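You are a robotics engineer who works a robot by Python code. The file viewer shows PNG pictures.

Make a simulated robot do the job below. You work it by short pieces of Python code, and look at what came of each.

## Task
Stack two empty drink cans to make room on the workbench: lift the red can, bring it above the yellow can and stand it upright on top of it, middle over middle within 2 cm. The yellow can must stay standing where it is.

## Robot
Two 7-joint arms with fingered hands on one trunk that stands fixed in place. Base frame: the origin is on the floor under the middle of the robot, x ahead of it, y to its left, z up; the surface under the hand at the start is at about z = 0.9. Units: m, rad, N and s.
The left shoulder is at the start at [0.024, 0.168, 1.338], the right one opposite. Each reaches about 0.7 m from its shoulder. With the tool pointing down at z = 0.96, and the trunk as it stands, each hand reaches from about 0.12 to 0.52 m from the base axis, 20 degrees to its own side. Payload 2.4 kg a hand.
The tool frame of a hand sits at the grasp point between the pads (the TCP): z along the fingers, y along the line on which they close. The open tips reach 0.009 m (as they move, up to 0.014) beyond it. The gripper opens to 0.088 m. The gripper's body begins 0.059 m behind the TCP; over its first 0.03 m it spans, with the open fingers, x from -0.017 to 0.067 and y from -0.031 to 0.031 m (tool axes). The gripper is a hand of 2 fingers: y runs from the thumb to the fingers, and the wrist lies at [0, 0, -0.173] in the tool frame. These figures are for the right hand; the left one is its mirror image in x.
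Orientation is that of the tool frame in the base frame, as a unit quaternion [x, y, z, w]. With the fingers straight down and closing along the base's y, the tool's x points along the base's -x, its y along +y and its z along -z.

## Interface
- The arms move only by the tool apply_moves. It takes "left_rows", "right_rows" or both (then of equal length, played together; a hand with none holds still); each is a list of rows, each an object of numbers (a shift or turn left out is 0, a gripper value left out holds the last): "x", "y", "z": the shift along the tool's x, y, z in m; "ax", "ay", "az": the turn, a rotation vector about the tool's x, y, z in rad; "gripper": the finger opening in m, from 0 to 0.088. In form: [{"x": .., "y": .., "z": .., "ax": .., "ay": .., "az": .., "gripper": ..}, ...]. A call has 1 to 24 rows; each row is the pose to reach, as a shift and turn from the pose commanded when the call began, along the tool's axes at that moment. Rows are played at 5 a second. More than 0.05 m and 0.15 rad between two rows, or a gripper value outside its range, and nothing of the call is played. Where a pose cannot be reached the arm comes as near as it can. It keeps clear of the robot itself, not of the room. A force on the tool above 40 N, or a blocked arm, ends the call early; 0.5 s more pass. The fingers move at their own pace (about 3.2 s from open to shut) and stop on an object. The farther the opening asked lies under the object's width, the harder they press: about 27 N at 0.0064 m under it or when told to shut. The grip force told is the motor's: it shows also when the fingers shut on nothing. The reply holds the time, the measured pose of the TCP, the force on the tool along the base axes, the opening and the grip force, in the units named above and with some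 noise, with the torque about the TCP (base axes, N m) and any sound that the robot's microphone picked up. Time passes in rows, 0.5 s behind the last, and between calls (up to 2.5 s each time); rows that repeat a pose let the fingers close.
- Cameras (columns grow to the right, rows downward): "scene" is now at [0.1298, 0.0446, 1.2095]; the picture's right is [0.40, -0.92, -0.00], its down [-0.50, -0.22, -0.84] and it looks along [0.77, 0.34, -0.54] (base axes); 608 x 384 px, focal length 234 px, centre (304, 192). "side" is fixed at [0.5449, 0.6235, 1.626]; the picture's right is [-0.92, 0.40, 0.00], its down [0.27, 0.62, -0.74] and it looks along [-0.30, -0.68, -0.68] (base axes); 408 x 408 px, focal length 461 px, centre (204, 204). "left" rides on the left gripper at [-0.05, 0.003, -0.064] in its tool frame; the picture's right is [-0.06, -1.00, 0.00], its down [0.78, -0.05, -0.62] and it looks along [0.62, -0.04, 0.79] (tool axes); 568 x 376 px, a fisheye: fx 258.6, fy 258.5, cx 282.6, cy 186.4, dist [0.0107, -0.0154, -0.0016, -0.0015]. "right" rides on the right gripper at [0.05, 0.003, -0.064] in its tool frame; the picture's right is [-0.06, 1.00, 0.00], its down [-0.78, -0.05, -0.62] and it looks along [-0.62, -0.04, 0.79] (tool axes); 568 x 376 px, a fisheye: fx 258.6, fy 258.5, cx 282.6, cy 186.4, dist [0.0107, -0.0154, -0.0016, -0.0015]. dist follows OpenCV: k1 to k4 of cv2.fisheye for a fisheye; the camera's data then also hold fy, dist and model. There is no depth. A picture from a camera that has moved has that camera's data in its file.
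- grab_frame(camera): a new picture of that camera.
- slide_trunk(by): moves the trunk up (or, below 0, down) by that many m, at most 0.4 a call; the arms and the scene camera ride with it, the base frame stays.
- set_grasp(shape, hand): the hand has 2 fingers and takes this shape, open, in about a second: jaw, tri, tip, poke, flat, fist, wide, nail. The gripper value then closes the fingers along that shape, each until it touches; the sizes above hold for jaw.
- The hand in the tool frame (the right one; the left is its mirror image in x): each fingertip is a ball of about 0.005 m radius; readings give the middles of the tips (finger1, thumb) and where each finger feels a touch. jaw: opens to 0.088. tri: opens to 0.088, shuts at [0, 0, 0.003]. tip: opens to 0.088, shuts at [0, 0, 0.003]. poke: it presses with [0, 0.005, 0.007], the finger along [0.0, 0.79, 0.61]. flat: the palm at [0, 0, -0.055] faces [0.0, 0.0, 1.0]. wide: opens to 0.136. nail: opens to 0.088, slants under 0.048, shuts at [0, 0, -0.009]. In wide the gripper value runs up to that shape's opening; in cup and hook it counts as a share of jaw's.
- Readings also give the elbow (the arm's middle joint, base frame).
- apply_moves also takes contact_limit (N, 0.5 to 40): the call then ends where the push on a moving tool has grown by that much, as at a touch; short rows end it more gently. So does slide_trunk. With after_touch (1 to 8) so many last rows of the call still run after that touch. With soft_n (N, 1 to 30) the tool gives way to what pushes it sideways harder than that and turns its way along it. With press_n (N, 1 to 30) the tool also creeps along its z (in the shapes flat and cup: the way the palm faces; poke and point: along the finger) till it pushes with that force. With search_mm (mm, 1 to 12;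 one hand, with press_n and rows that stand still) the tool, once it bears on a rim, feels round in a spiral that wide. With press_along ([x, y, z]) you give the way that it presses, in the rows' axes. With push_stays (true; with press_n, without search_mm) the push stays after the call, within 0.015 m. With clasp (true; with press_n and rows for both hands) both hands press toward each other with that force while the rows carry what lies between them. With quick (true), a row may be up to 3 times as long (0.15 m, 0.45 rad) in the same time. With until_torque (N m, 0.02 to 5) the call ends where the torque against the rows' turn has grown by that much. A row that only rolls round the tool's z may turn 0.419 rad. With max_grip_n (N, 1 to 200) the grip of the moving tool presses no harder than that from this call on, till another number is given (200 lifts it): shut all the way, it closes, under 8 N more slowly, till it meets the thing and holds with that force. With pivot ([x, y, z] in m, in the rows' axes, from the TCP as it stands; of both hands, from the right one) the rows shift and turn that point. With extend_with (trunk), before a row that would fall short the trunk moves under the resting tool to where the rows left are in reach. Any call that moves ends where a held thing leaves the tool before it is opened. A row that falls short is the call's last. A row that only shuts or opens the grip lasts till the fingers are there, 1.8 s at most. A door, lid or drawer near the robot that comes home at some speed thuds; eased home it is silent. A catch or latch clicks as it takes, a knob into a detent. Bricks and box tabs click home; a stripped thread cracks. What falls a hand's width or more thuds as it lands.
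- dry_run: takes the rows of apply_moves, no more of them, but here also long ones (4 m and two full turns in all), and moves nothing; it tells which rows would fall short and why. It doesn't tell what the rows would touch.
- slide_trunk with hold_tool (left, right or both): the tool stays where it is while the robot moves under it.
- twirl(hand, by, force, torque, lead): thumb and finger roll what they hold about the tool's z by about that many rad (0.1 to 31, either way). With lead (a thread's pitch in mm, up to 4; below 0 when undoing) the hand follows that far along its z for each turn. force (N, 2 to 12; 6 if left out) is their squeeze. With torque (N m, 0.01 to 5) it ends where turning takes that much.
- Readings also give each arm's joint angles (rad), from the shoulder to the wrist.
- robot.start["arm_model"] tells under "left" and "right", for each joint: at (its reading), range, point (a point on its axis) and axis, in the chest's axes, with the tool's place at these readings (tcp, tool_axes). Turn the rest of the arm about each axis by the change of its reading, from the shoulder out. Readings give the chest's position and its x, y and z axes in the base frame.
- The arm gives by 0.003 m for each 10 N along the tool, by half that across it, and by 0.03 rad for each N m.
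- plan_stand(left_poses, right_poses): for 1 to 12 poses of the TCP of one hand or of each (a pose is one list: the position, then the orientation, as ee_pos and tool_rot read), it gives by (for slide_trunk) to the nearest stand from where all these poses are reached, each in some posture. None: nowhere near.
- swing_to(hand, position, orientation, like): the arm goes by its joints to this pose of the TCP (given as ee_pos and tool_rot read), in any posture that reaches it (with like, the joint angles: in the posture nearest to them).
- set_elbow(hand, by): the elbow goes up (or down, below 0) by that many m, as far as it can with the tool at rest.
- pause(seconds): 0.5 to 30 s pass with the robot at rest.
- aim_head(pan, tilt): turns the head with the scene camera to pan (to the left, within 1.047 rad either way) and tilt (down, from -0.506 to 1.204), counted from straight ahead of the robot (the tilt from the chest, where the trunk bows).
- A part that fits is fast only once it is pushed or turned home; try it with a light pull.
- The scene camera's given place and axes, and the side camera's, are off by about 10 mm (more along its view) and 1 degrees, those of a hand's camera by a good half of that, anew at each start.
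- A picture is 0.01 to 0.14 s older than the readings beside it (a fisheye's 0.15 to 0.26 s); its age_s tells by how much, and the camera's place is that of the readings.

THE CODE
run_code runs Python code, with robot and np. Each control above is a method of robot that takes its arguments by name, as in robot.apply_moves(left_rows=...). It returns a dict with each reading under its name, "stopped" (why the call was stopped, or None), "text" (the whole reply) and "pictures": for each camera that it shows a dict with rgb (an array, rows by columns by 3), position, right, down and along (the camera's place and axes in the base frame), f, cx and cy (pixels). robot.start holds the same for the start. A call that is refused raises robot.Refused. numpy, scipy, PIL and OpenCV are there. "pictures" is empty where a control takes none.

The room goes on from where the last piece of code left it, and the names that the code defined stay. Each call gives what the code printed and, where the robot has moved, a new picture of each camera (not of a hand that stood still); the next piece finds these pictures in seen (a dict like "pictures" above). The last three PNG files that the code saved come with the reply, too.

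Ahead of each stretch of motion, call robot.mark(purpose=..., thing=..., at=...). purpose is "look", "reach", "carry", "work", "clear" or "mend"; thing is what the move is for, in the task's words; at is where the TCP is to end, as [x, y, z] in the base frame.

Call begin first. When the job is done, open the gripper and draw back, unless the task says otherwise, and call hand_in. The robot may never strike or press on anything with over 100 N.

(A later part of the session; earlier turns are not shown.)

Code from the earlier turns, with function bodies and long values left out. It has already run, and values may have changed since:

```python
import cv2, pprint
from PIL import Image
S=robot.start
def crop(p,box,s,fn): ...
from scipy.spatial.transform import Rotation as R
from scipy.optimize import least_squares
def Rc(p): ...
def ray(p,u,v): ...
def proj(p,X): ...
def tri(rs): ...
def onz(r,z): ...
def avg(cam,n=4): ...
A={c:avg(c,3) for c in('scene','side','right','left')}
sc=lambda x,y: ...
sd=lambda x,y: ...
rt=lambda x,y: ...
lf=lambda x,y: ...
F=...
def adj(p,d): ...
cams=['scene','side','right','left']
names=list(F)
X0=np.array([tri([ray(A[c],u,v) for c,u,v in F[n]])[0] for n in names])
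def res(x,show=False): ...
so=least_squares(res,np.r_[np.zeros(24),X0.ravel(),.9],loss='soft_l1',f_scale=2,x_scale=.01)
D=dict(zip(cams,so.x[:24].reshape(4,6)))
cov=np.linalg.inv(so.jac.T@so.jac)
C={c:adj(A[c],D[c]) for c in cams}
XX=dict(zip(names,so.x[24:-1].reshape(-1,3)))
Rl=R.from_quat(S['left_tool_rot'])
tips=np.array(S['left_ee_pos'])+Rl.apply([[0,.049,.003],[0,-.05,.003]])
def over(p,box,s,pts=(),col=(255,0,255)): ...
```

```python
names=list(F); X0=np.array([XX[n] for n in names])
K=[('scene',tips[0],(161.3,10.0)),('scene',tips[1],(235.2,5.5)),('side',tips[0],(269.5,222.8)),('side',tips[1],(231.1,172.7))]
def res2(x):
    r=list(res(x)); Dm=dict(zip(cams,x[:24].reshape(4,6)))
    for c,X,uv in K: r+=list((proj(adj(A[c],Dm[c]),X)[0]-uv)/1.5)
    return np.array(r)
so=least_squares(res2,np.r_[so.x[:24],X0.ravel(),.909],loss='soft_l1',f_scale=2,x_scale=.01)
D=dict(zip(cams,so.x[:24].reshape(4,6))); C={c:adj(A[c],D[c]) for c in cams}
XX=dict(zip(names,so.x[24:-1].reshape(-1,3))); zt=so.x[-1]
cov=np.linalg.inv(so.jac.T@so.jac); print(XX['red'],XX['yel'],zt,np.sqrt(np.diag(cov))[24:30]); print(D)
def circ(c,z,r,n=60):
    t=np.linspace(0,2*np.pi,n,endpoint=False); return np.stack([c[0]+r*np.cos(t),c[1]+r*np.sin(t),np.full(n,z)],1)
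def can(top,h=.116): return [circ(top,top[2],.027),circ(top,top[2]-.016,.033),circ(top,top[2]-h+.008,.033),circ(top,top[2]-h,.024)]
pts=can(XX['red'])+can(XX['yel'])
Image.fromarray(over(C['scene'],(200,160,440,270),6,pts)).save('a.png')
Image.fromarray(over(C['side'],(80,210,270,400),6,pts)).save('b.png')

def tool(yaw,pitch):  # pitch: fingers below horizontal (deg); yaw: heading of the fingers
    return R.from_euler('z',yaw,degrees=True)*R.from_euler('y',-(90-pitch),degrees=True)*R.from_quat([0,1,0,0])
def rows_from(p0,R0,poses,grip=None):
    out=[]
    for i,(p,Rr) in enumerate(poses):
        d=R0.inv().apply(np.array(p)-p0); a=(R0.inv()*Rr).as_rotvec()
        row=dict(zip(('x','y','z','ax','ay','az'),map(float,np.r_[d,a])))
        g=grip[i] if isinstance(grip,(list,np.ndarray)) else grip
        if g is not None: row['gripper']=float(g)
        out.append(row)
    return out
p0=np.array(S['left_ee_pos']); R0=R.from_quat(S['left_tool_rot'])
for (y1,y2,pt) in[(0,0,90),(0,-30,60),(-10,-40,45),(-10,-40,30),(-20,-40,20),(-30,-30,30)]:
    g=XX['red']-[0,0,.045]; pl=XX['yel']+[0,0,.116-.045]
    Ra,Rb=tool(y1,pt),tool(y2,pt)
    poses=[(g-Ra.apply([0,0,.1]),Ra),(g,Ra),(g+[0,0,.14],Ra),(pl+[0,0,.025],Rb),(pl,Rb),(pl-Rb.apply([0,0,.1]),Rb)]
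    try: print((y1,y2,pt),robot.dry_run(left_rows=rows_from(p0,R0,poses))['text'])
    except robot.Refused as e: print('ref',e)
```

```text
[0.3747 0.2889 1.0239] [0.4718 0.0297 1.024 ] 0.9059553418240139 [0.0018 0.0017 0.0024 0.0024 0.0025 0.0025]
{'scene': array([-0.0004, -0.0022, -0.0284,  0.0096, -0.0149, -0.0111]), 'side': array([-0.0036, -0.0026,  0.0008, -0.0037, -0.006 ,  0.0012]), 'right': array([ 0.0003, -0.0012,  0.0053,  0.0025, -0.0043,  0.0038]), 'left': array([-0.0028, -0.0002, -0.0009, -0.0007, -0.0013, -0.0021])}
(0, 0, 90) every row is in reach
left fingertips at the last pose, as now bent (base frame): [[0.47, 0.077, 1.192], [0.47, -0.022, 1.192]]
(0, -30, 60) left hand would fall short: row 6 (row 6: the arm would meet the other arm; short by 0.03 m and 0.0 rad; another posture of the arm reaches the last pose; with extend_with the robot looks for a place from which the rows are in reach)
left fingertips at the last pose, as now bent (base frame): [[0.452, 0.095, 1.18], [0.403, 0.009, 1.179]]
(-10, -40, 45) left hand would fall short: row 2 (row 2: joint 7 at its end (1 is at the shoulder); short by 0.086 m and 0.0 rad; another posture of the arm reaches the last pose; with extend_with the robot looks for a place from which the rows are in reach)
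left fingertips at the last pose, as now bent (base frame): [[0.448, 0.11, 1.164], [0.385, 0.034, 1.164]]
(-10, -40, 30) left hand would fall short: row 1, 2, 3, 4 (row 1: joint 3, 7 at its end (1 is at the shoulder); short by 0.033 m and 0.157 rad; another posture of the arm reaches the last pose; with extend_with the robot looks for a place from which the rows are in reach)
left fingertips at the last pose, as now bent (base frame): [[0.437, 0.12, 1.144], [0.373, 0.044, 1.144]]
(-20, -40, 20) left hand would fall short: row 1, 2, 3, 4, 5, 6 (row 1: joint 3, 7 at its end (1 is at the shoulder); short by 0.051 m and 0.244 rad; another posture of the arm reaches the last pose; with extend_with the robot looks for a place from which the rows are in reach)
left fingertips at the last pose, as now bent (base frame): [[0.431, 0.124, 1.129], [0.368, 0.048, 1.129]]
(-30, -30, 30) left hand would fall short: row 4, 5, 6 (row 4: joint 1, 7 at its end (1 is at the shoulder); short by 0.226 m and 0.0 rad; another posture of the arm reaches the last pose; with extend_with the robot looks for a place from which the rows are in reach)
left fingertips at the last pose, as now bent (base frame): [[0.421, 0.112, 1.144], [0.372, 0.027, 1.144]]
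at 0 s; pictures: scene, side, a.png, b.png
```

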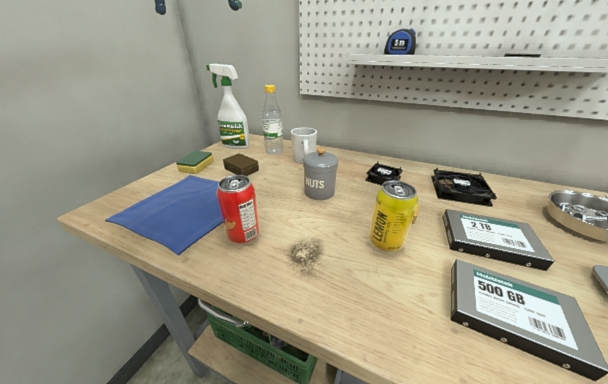

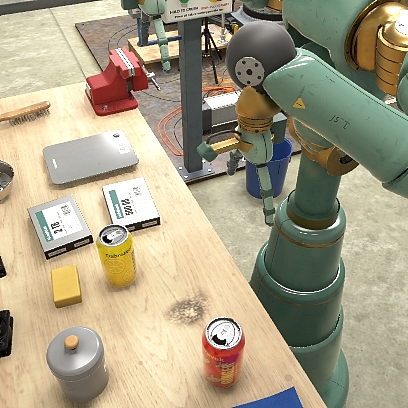

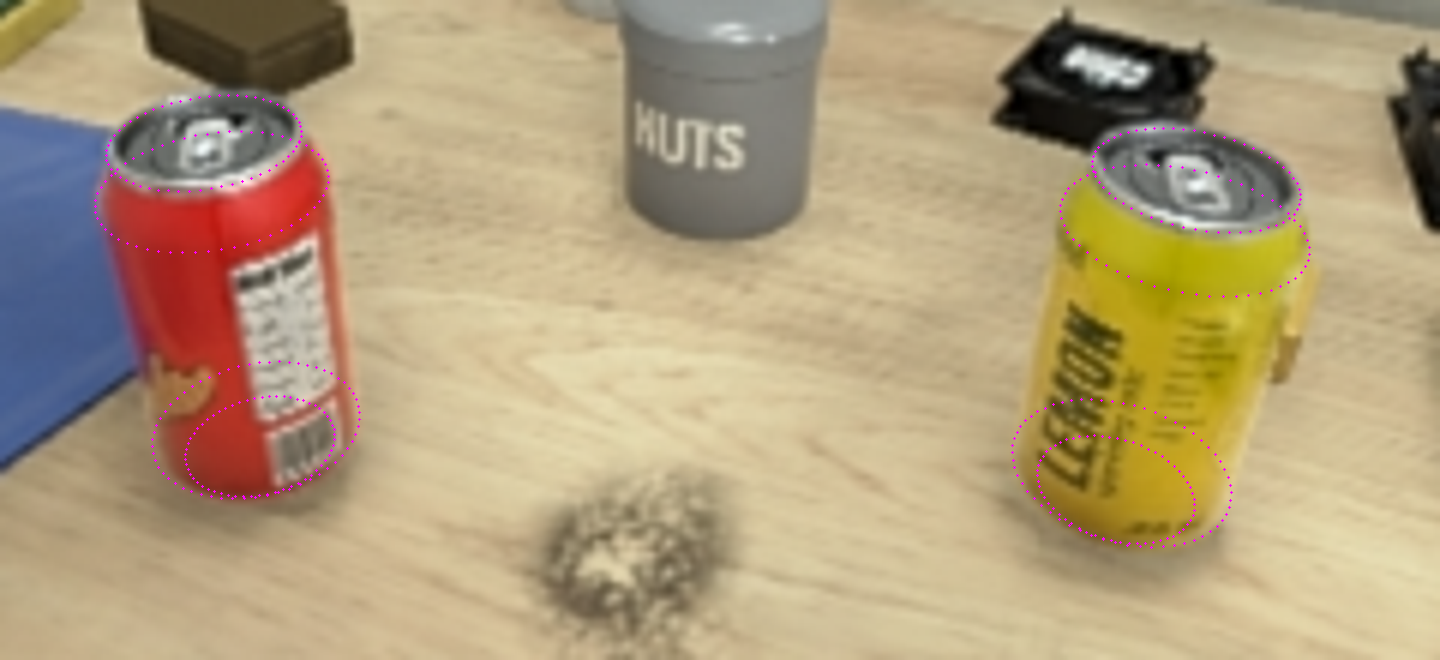

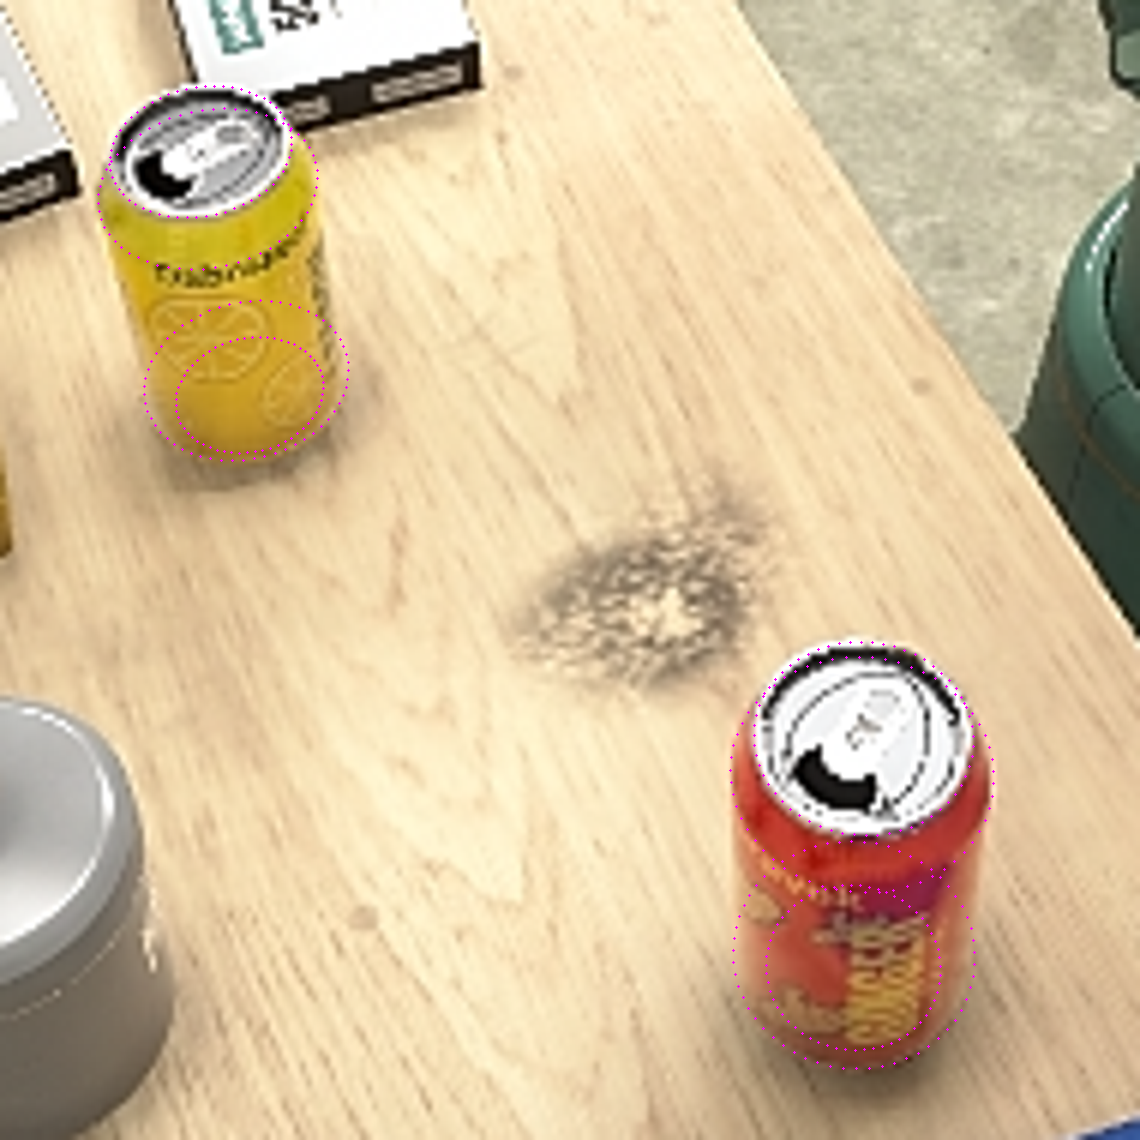

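```python
def to_tool_plane(cam,u,v,x,p0=p0,R0=R0):
    o,d=ray(cam,u,v); o=R0.inv().apply(o-p0); d=R0.inv().apply(d); return o+d*(x-o[0])/d[0]
a=over(C['left'],(60,130,520,376),3)
for z in np.arange(-.06,.011,.01):
    for y in np.arange(-.06,.061,.01):
        u,v=proj(C['left'],p0+R0.apply([0,y,z]))[0]
        cv2.circle(a,(int((u-60)*3),int((v-130)*3)),3,(255,0,0) if abs(z)<1e-6 or abs(y)<1e-6 else (255,255,0),-1)
Image.fromarray(a).save('a.png')
for uv in[(138,193),(135,250),(434,205),(440,259)]: print(to_tool_plane(C['left'],*uv,-.011))
# arm model
AM=S['arm_model']; ch=np.array(S['chest position']); CA=np.array(S['chest axes']).T
def fk(q,side='left'):
    m=AM[side]; Rr=np.eye(3); t=np.zeros(3); pts=[]
    for i in range(7):
        p=np.array(m['point'][i]); pts.append(Rr@p+t)
        Ri=R.from_rotvec(np.array(m['axis'][i])*(q[i]-m['at'][i])).as_matrix()
        t=t+Rr@(p-Ri@p); Rr=Rr@Ri
    return ch+CA@(Rr@np.array(m['tcp'])+t), CA@Rr@np.array(m['tool_axes']).T, ch+np.array(pts)@CA.T
q0=np.array(S['left_joint angles']); print(fk(q0))
rg=np.array(AM['left']['range'])
def ik(p,Rt,ez,qi):
    def f(q):
        a,b,c=fk(q); return np.r_[(a-p)*10,R.from_matrix(Rt.as_matrix().T@b).as_rotvec(),(c[3,2]-ez)*.3]
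    s=least_squares(f,np.clip(qi,rg[:,0]+1e-3,rg[:,1]-1e-3),bounds=(rg[:,0],rg[:,1])); return s.x,s.cost
def seg(a,b,p):
    t=np.clip((p-a)@(b-a)/((b-a)@(b-a)),0,1); return np.linalg.norm(a+t*(b-a)-p)
rp=[np.array(x) for x in([.3575,.05,1.331],[.3575,.04,1.365],[.3575,.02,1.40])]
for z in(1.115,1.14,1.19):
  for ez in(1.15,1.2,1.25,1.3):
    q,c=ik(np.array([.472,.03,z]),tool(0,90),ez,q0); _,_,J=fk(q)
    print(z,ez,q.round(2),J[3],round(min(seg(J[3],J[5],p) for p in rp),3))
```

```text
[-0.011   0.0386 -0.0206]
[-0.011   0.0317 -0.0377]
[-0.011  -0.0384 -0.0196]
[-0.011  -0.0316 -0.0373]
(array([0.329 , 0.2585, 1.2599]), array([[-1.    ,  0.    ,  0.001 ],
       [ 0.0001,  1.    ,  0.0002],
       [-0.001 ,  0.0002, -1.    ]]), array([[0.0234, 0.1041, 1.3374],
       [0.0234, 0.1682, 1.3374],
       [0.0563, 0.242 , 1.3301],
       [0.1561, 0.405 , 1.3246],
       [0.2245, 0.3713, 1.3609],
       [0.3289, 0.2585, 1.4329],
       [0.3289, 0.2585, 1.3779]]))
1.115 1.15 [ 0.98 -0.08 -0.46  1.1   0.36 -2.01  2.07] [0.2586 0.1339 1.2056] 0.084
1.115 1.2 [ 0.99 -0.08 -0.46  1.1   0.37 -2.01  2.07] [0.2587 0.134  1.2058] 0.084
1.115 1.25 [ 1.21  0.16 -1.04  1.1   1.01 -1.78  2.35] [0.28   0.1873 1.25  ] 0.081
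1.115 1.3 [ 1.44  0.23 -1.5   1.1   1.43 -1.54  2.44] [0.2903 0.2029 1.3   ] 0.075
1.14 1.15 [ 1.09  0.01 -0.64  1.12  0.62 -2.01  2.2 ] [0.2716 0.1552 1.2274] 0.069
1.14 1.2 [ 1.09  0.01 -0.64  1.12  0.62 -2.01  2.2 ] [0.2717 0.1552 1.2277] 0.069
1.14 1.25 [ 1.2   0.12 -0.91  1.12  0.92 -1.89  2.32] [0.2805 0.1796 1.25  ] 0.07
1.14 1.3 [ 1.43  0.23 -1.37  1.12  1.36 -1.65  2.44] [0.2903 0.2028 1.3   ] 0.068
1.19 1.15 [ 1.28  0.1  -0.83  1.12  0.93 -2.01  2.33] [0.2871 0.1741 1.2719] 0.055
1.19 1.2 [ 1.28  0.1  -0.83  1.12  0.93 -2.01  2.33] [0.2872 0.174  1.2722] 0.055
1.19 1.25 [ 1.28  0.1  -0.84  1.12  0.93 -2.01  2.33] [0.2872 0.1739 1.2724] 0.055
1.19 1.3 [ 1.4   0.18 -1.11  1.12  1.21 -1.87  2.41] [0.2915 0.1927 1.3   ] 0.062
at 0 s; pictures: a.png
```

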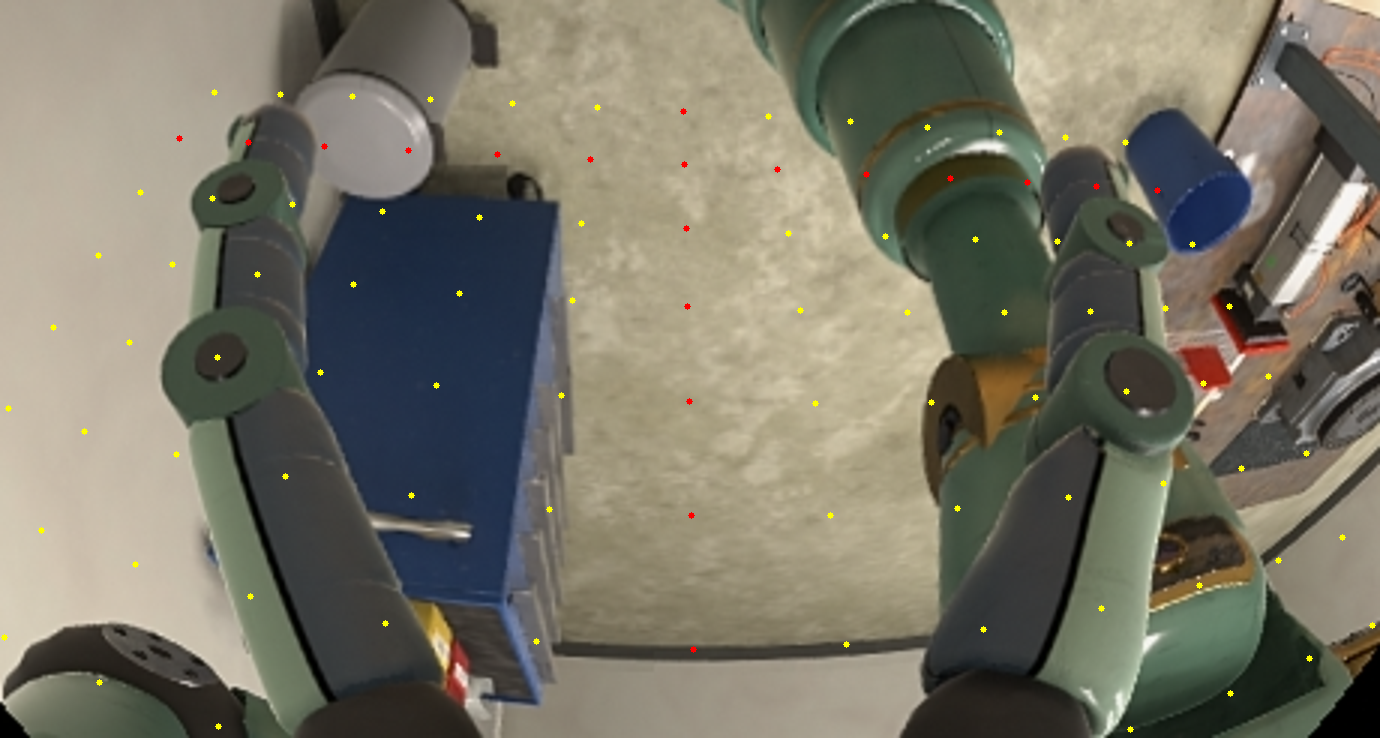

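```python
Rd=tool(0,90)
g=XX['red']-[0,0,.018]; pl=XX['yel']+[0,0,.118-.018]
for dx in(0,-.01,-.02,-.03,-.04,-.06):
    o=np.array([dx,0,0])
    poses=[(g+[0,0,.06],Rd),(g,Rd),(g+[0,0,.1],Rd),((g+pl)/2*[1,1,0]+[0,0,1.15],Rd),(pl+o+[0,0,.025],Rd),(pl+o,Rd),(pl+o+[0,0,.055],Rd),(pl+o+[0,.12,.08],Rd)]
    print(dx,robot.dry_run(left_rows=rows_from(p0,R0,poses))['text'].split('\n')[0])
```

```text
0 every row is in reach
-0.01 every row is in reach
-0.02 every row is in reach
-0.03 every row is in reach
-0.04 every row is in reach
-0.06 left hand would fall short: row 5, 7 (row 5: the arm would meet the other arm; short by 0.008 m and 0.0 rad; another posture of the arm reaches the last pose; with extend_with the robot looks for a place from which the rows are in reach)
at 0 s; pictures: scene, side
```

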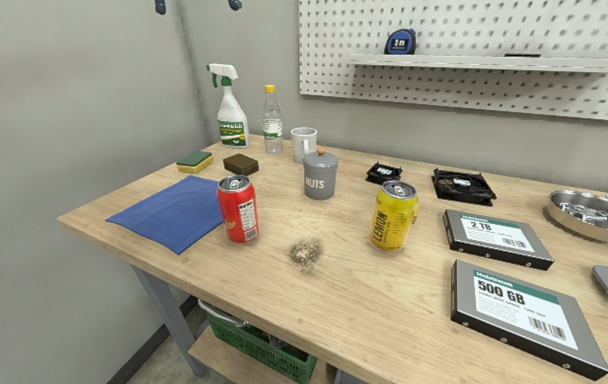

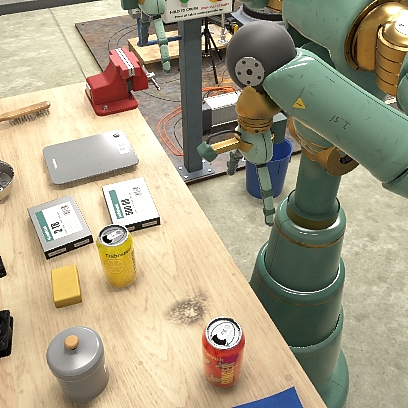

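```python
from scipy.spatial.transform import Slerp
cmd_p=p0.copy(); cmd_R=R0
def ease(n): t=np.arange(1,n+1)/n; return t*t*(3-2*t)
def play(pts,Rt=None,grip=None,**kw):
    global cmd_p,cmd_R,last
    Rt=Rt if Rt is not None else cmd_R
    sl=Slerp([0,1],R.concatenate([cmd_R,Rt])); n=len(pts)
    poses=[(p,sl((i+1)/n)) for i,p in enumerate(pts)]
    last=robot.apply_moves(left_rows=rows_from(cmd_p,cmd_R,poses,grip),**kw)
    if last['stopped']: cmd_p=np.array(last['left_ee_pos']); cmd_R=R.from_quat(last['left_tool_rot'])
    else: cmd_p=np.array(pts[-1]); cmd_R=Rt
    print(last['text']); return last
def bez(P,ts):
    P=[np.array(p,float) for p in P]; out=[]
    for t in ts:
        Q=P
        while len(Q)>1: Q=[a*(1-t)+b*t for a,b in zip(Q,Q[1:])]
        out.append(Q[0])
    return out
pre=np.r_[XX['red'][:2],1.052]
robot.mark(purpose='reach',thing='red can',at=[float(v) for v in g])
play(bez([cmd_p,np.r_[pre[:2],1.16],pre],ease(10)),Rd,grip=.088);
```

```text
clock: 3.1
left_ee_pos: [0.3718, 0.288, 1.0514]
left_tool_rot: [0.0, 1.0, -0.001, 0.0]
left_ft_force: [-0.3, -0.6, -0.5]
left_torque: [0.01, 0.02, 0.0]
left_gripper_width: 0.0877
left_finger_force: 0.2
left_shape: jaw
left_fingertips: [[-0.0002, 0.0493, 0.0029], [-0.0007, -0.0496, 0.003]]
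left_joint angles: [1.049, 1.127, -1.272, 1.733, 1.318, -1.417, 2.162]
left_elbow: [0.15, 0.4006, 1.2674]
right_ee_pos: [0.3577, 0.0012, 1.3342]
right_tool_rot: [-0.001, 1.0, -0.001, -0.001]
right_ft_force: [0.9, -0.1, 0.8]
right_torque: [0.02, 0.02, 0.01]
right_gripper_width: 0.0878
right_finger_force: 0.1
right_shape: jaw
right_fingertips: [[0.0001, 0.0483, 0.0043], [0.0004, -0.049, 0.0028]]
right_joint angles: [1.775, 0.264, -1.169, 1.562, 1.765, -2.016, -0.192]
right_elbow: [0.2847, -0.2136, 1.3992]
left joints allow a turn about the tool's z of: [5.061, -0.873]
trunk travel left (down, up): [-0.567, 0.283]
chest position: [0.0084, 0.0016, 1.3365]
chest axes: [[0.9998, 0.0, -0.0194], [0.0, 1.0, -0.0013], [0.0194, 0.0013, 0.9998]]
head pan, tilt: [0.41, 0.571]
at 3 s; pictures: scene, left, side
```

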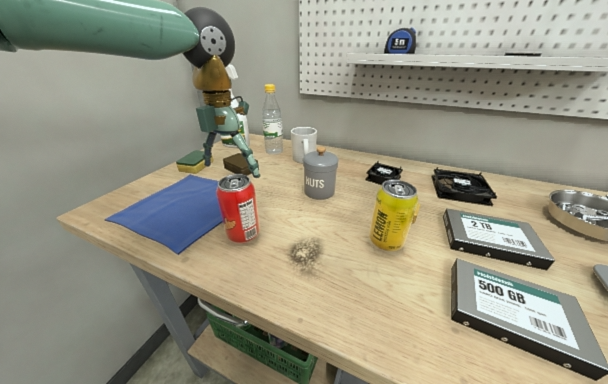

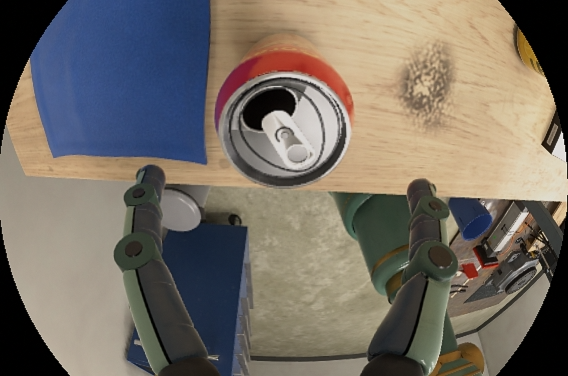

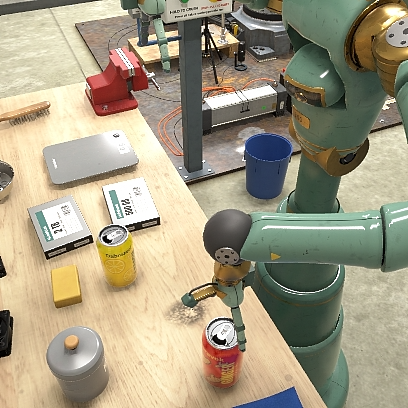

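```python
B={c:avg(c,3) for c in cams}
rs=[robot.grab_frame(camera='side') for i in range(3)]
print([ (r.get('left_ee_pos'),r.get('clock')) for r in rs])
CB={c:adj(B[c],D[c]) for c in cams}
p1=np.array(last['left_ee_pos']); R1=R.from_quat(last['left_tool_rot'])
tips1=p1+R1.apply([[0,.049,.003],[0,-.05,.003]])
print(B['left']['position'])
Image.fromarray(over(CB['left'],(190,20,380,210),6,can(XX['red'],.118))).save('a.png')
Image.fromarray(over(CB['scene'],(180,110,290,250),8,can(XX['red'],.118)+list(tips1))).save('b.png')
Image.fromarray(over(CB['left'],(0,0,568,220),3,[XX[n] for n in XX if n[0] in 'Tc'])).save('c.png')
```

```text
[(None, None), (None, None), (None, None)]
[0.4202 0.2896 1.1165]
at 3 s; pictures: a.png, b.png, c.png
```

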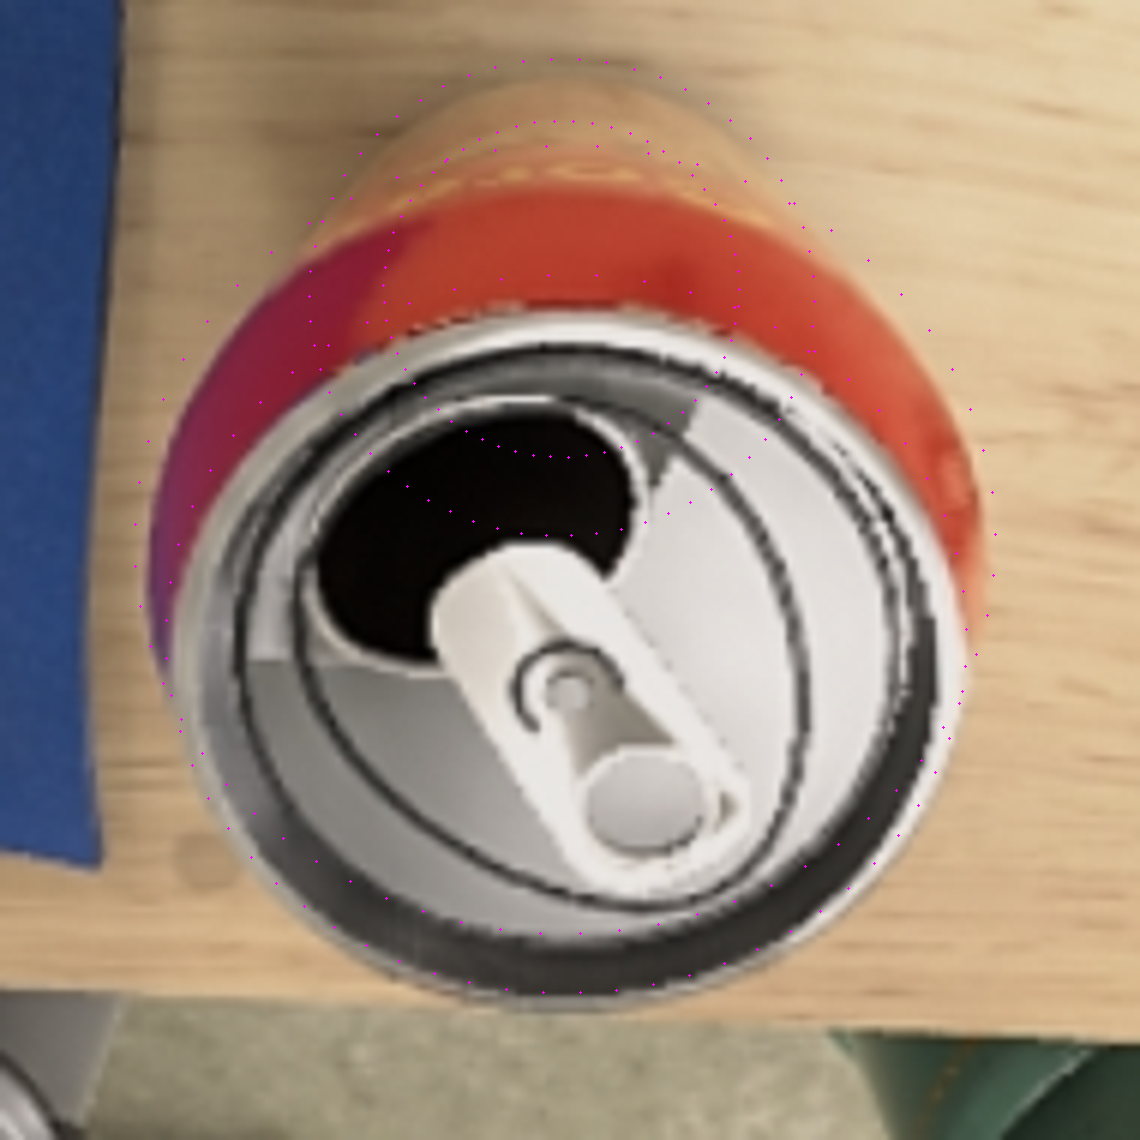

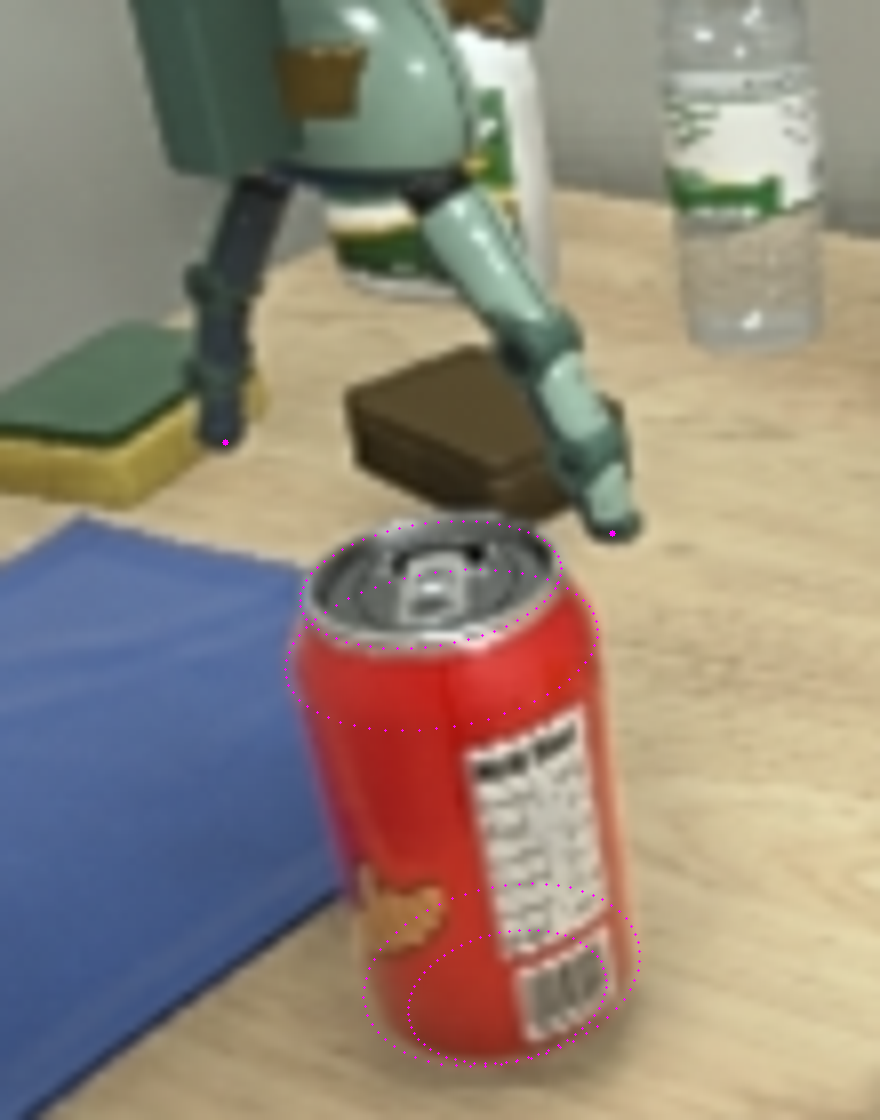

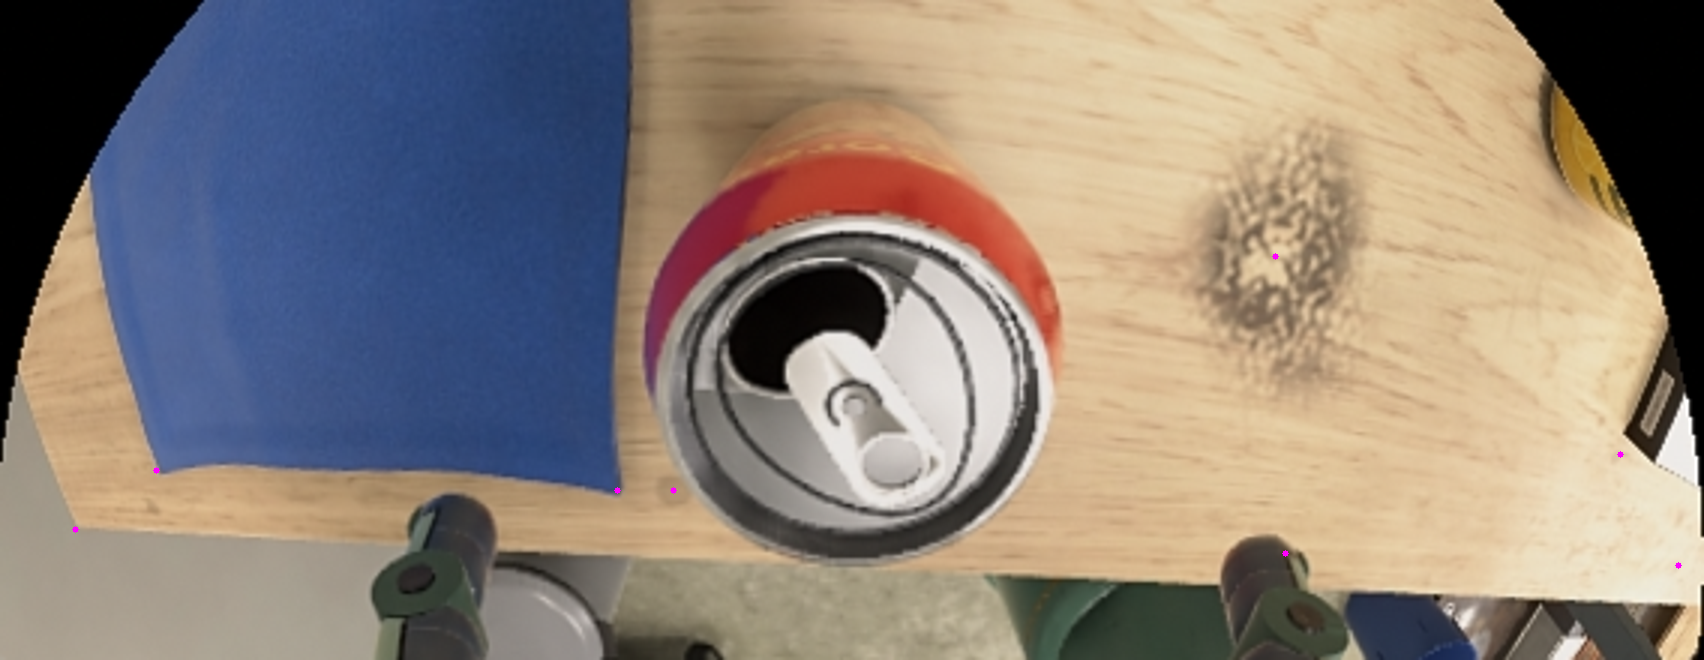

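```python
def tcp_from_cam(p):
    Mt=np.array([[-0.0634,-0.998,0.0],[0.7845,-0.0487,-0.6181],[0.6168,-0.0406,0.786]]).T
    u,_,v=np.linalg.svd(Mt); Rt=Rc(p)@(u@v).T
    return p['position']-Rt@np.array([-.05,.003,-.064]),R.from_matrix(Rt)
print(tcp_from_cam(A['left'])[0],tcp_from_cam(B['left'])[0],tcp_from_cam(seen['left'])[0],tcp_from_cam(last['pictures']['left'])[0] if 'left' in last['pictures'] else None)
rim=np.array([(570,308),(172,660),(968,670),(570,1010),(400,345),(760,358),(250,455),(900,478),(262,875),(860,892),(400,975),(720,982)])/6+[190,20]
rays=[ray(CB['left'],*uv) for uv in rim]
for z in(1.022,1.024,1.026):
    Pp=np.array([onz(r,z)[:2] for r in rays])
    s=least_squares(lambda x:np.linalg.norm(Pp-x[:2],axis=1)-x[2],[.374,.289,.027]); print(z,s.x,np.abs(s.fun).max())
print(tri([ray(CB['scene'],180+222/8,110+435/8),ray(C['side'],243,347)]))
Image.fromarray(over(CB['side'],(190,280,270,370),10,list(tips1))).save('a.png')
Image.fromarray(over(CB['right'],(400,20,520,110),8,list(tips1)+[circ(XX['red'],1.024,.027)])).save('b.png')
```

```text
[0.3341 0.2595 1.2599] [0.37   0.2866 1.0526] [0.37   0.2866 1.0526] None
1.022 [0.3718 0.2885 0.0272] 0.00048240296813138045
1.024 [0.3728 0.2886 0.0267] 0.00047225655647919335
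1.026 [0.3739 0.2887 0.0261] 0.00046211014584414054
(array([0.3685, 0.3346, 1.0518]), [0.0005, 0.0005])
at 3 s; pictures: a.png, b.png
```

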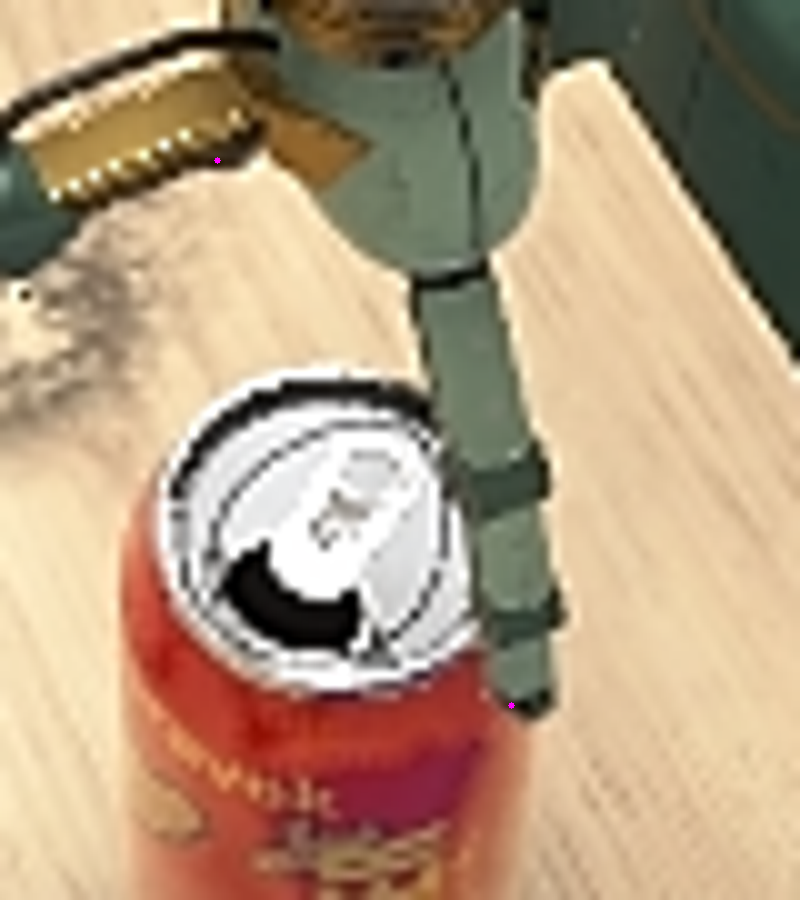

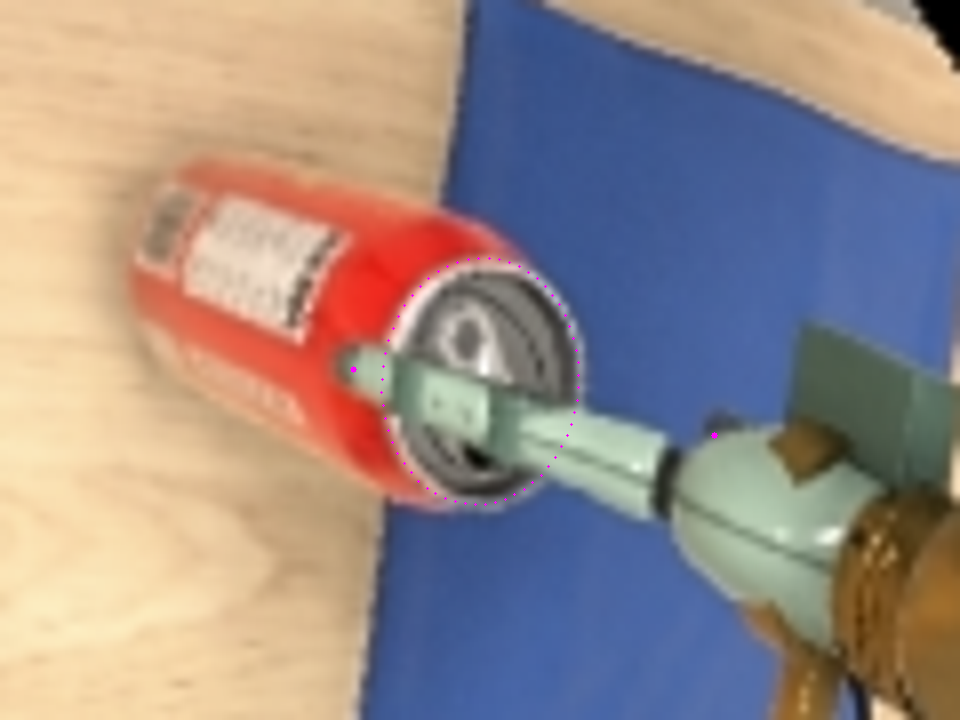

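```python
cmd_p=np.array([.3705,.2872,1.0523])
g=np.array([.3738,.2887,1.0055])
robot.mark(purpose='reach',thing='red can',at=[float(v) for v in g])
r=play(bez([cmd_p,np.r_[g[:2],1.04],g],ease(5)),grip=.088)
if not r['stopped'] and np.linalg.norm(r['left_ft_force'])<2.5:
    play([g,g],grip=0.0,max_grip_n=6)
```

```text
clock: 4.5
left_ee_pos: [0.3751, 0.2892, 1.0069]
left_tool_rot: [0.0, 1.0, -0.001, 0.0]
left_ft_force: [-0.6, -0.2, 0.2]
left_torque: [-0.02, -0.01, 0.04]
left_gripper_width: 0.0877
left_finger_force: 0.1
left_shape: jaw
left_fingertips: [[-0.0002, 0.0493, 0.0029], [-0.0007, -0.0496, 0.003]]
left_joint angles: [0.97, 1.063, -1.299, 1.614, 1.264, -1.312, 2.121]
left_elbow: [0.1524, 0.3909, 1.2541]
right_ee_pos: [0.3577, 0.0012, 1.3342]
right_tool_rot: [-0.001, 1.0, -0.001, -0.001]
right_ft_force: [-0.3, -1.0, -0.5]
right_torque: [0.03, 0.01, -0.02]
right_gripper_width: 0.0878
right_finger_force: 0.0
right_shape: jaw
right_fingertips: [[0.0001, 0.0483, 0.0043], [0.0004, -0.049, 0.0028]]
right_joint angles: [1.775, 0.264, -1.169, 1.562, 1.765, -2.016, -0.192]
right_elbow: [0.2847, -0.2136, 1.3992]
left joints allow a turn about the tool's z of: [5.061, -0.873]
trunk travel left (down, up): [-0.567, 0.283]
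chest position: [0.0084, 0.0016, 1.3365]
chest axes: [[0.9998, 0.0, -0.0194], [0.0, 1.0, -0.0012], [0.0194, 0.0012, 0.9998]]
head pan, tilt: [0.41, 0.571]
clock: 6.4
left_ee_pos: [0.3751, 0.2892, 1.0074]
left_tool_rot: [0.0, 1.0, -0.001, 0.0]
left_ft_force: [0.3, -0.1, -0.2]
left_mean force: [-0.08, 0.07, -0.01]
left_torque: [0.01, 0.01, 0.0]
left_gripper_width: 0.0598
left_finger_force: 5.6
left_shape: jaw
left_fingertips: [[0.0002, 0.0336, 0.0038], [0.0003, -0.0363, 0.0035]]
left_touch: [[-0.0001, 0.0304, 0.0036], [0.0008, -0.034, 0.0031]]
left_joint angles: [0.97, 1.065, -1.299, 1.614, 1.264, -1.312, 2.122]
left_elbow: [0.1524, 0.3909, 1.2541]
right_ee_pos: [0.3577, 0.0012, 1.3342]
right_tool_rot: [-0.001, 1.0, -0.001, -0.001]
right_ft_force: [0.4, 0.5, -0.4]
right_mean force: [-0.04, -0.14, 0.01]
right_torque: [0.0, 0.01, -0.02]
right_gripper_width: 0.0878
right_finger_force: 0.1
right_shape: jaw
right_fingertips: [[0.0001, 0.0483, 0.0043], [0.0004, -0.049, 0.0028]]
right_joint angles: [1.775, 0.264, -1.169, 1.562, 1.765, -2.016, -0.192]
right_elbow: [0.2847, -0.2136, 1.3992]
left joints allow a turn about the tool's z of: [5.061, -0.873]
trunk travel left (down, up): [-0.567, 0.283]
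chest position: [0.0084, 0.0015, 1.3365]
chest axes: [[0.9998, 0.0, -0.0194], [0.0, 1.0, -0.0012], [0.0194, 0.0012, 0.9998]]
head pan, tilt: [0.41, 0.571]
at 6 s; pictures: scene, left, side
```

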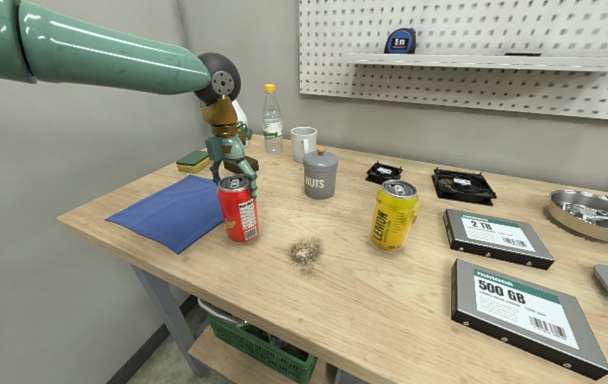

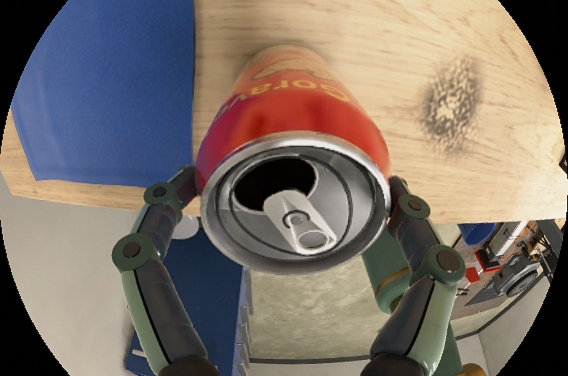

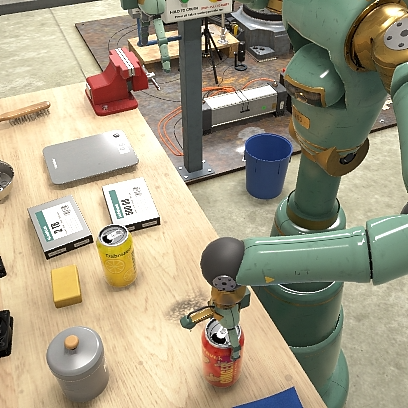

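```python
G={c:avg(c,3) for c in cams}; CG={c:adj(G[c],D[c]) for c in cams}
pg,Rg=tcp_from_cam(G['left']); print(pg)
Image.fromarray(over(CG['scene'],(195,140,285,250),10,can(XX['red'],.118))).save('a.png')
Image.fromarray(over(CG['left'],(150,20,440,290),4,can(XX['red'],.118))).save('b.png')
Image.fromarray(over(CG['side'],(185,300,265,400),10,can(XX['red'],.118))).save('c.png')
```

```text
[0.3745 0.2888 1.0081]
at 6 s; pictures: a.png, b.png, c.png
```

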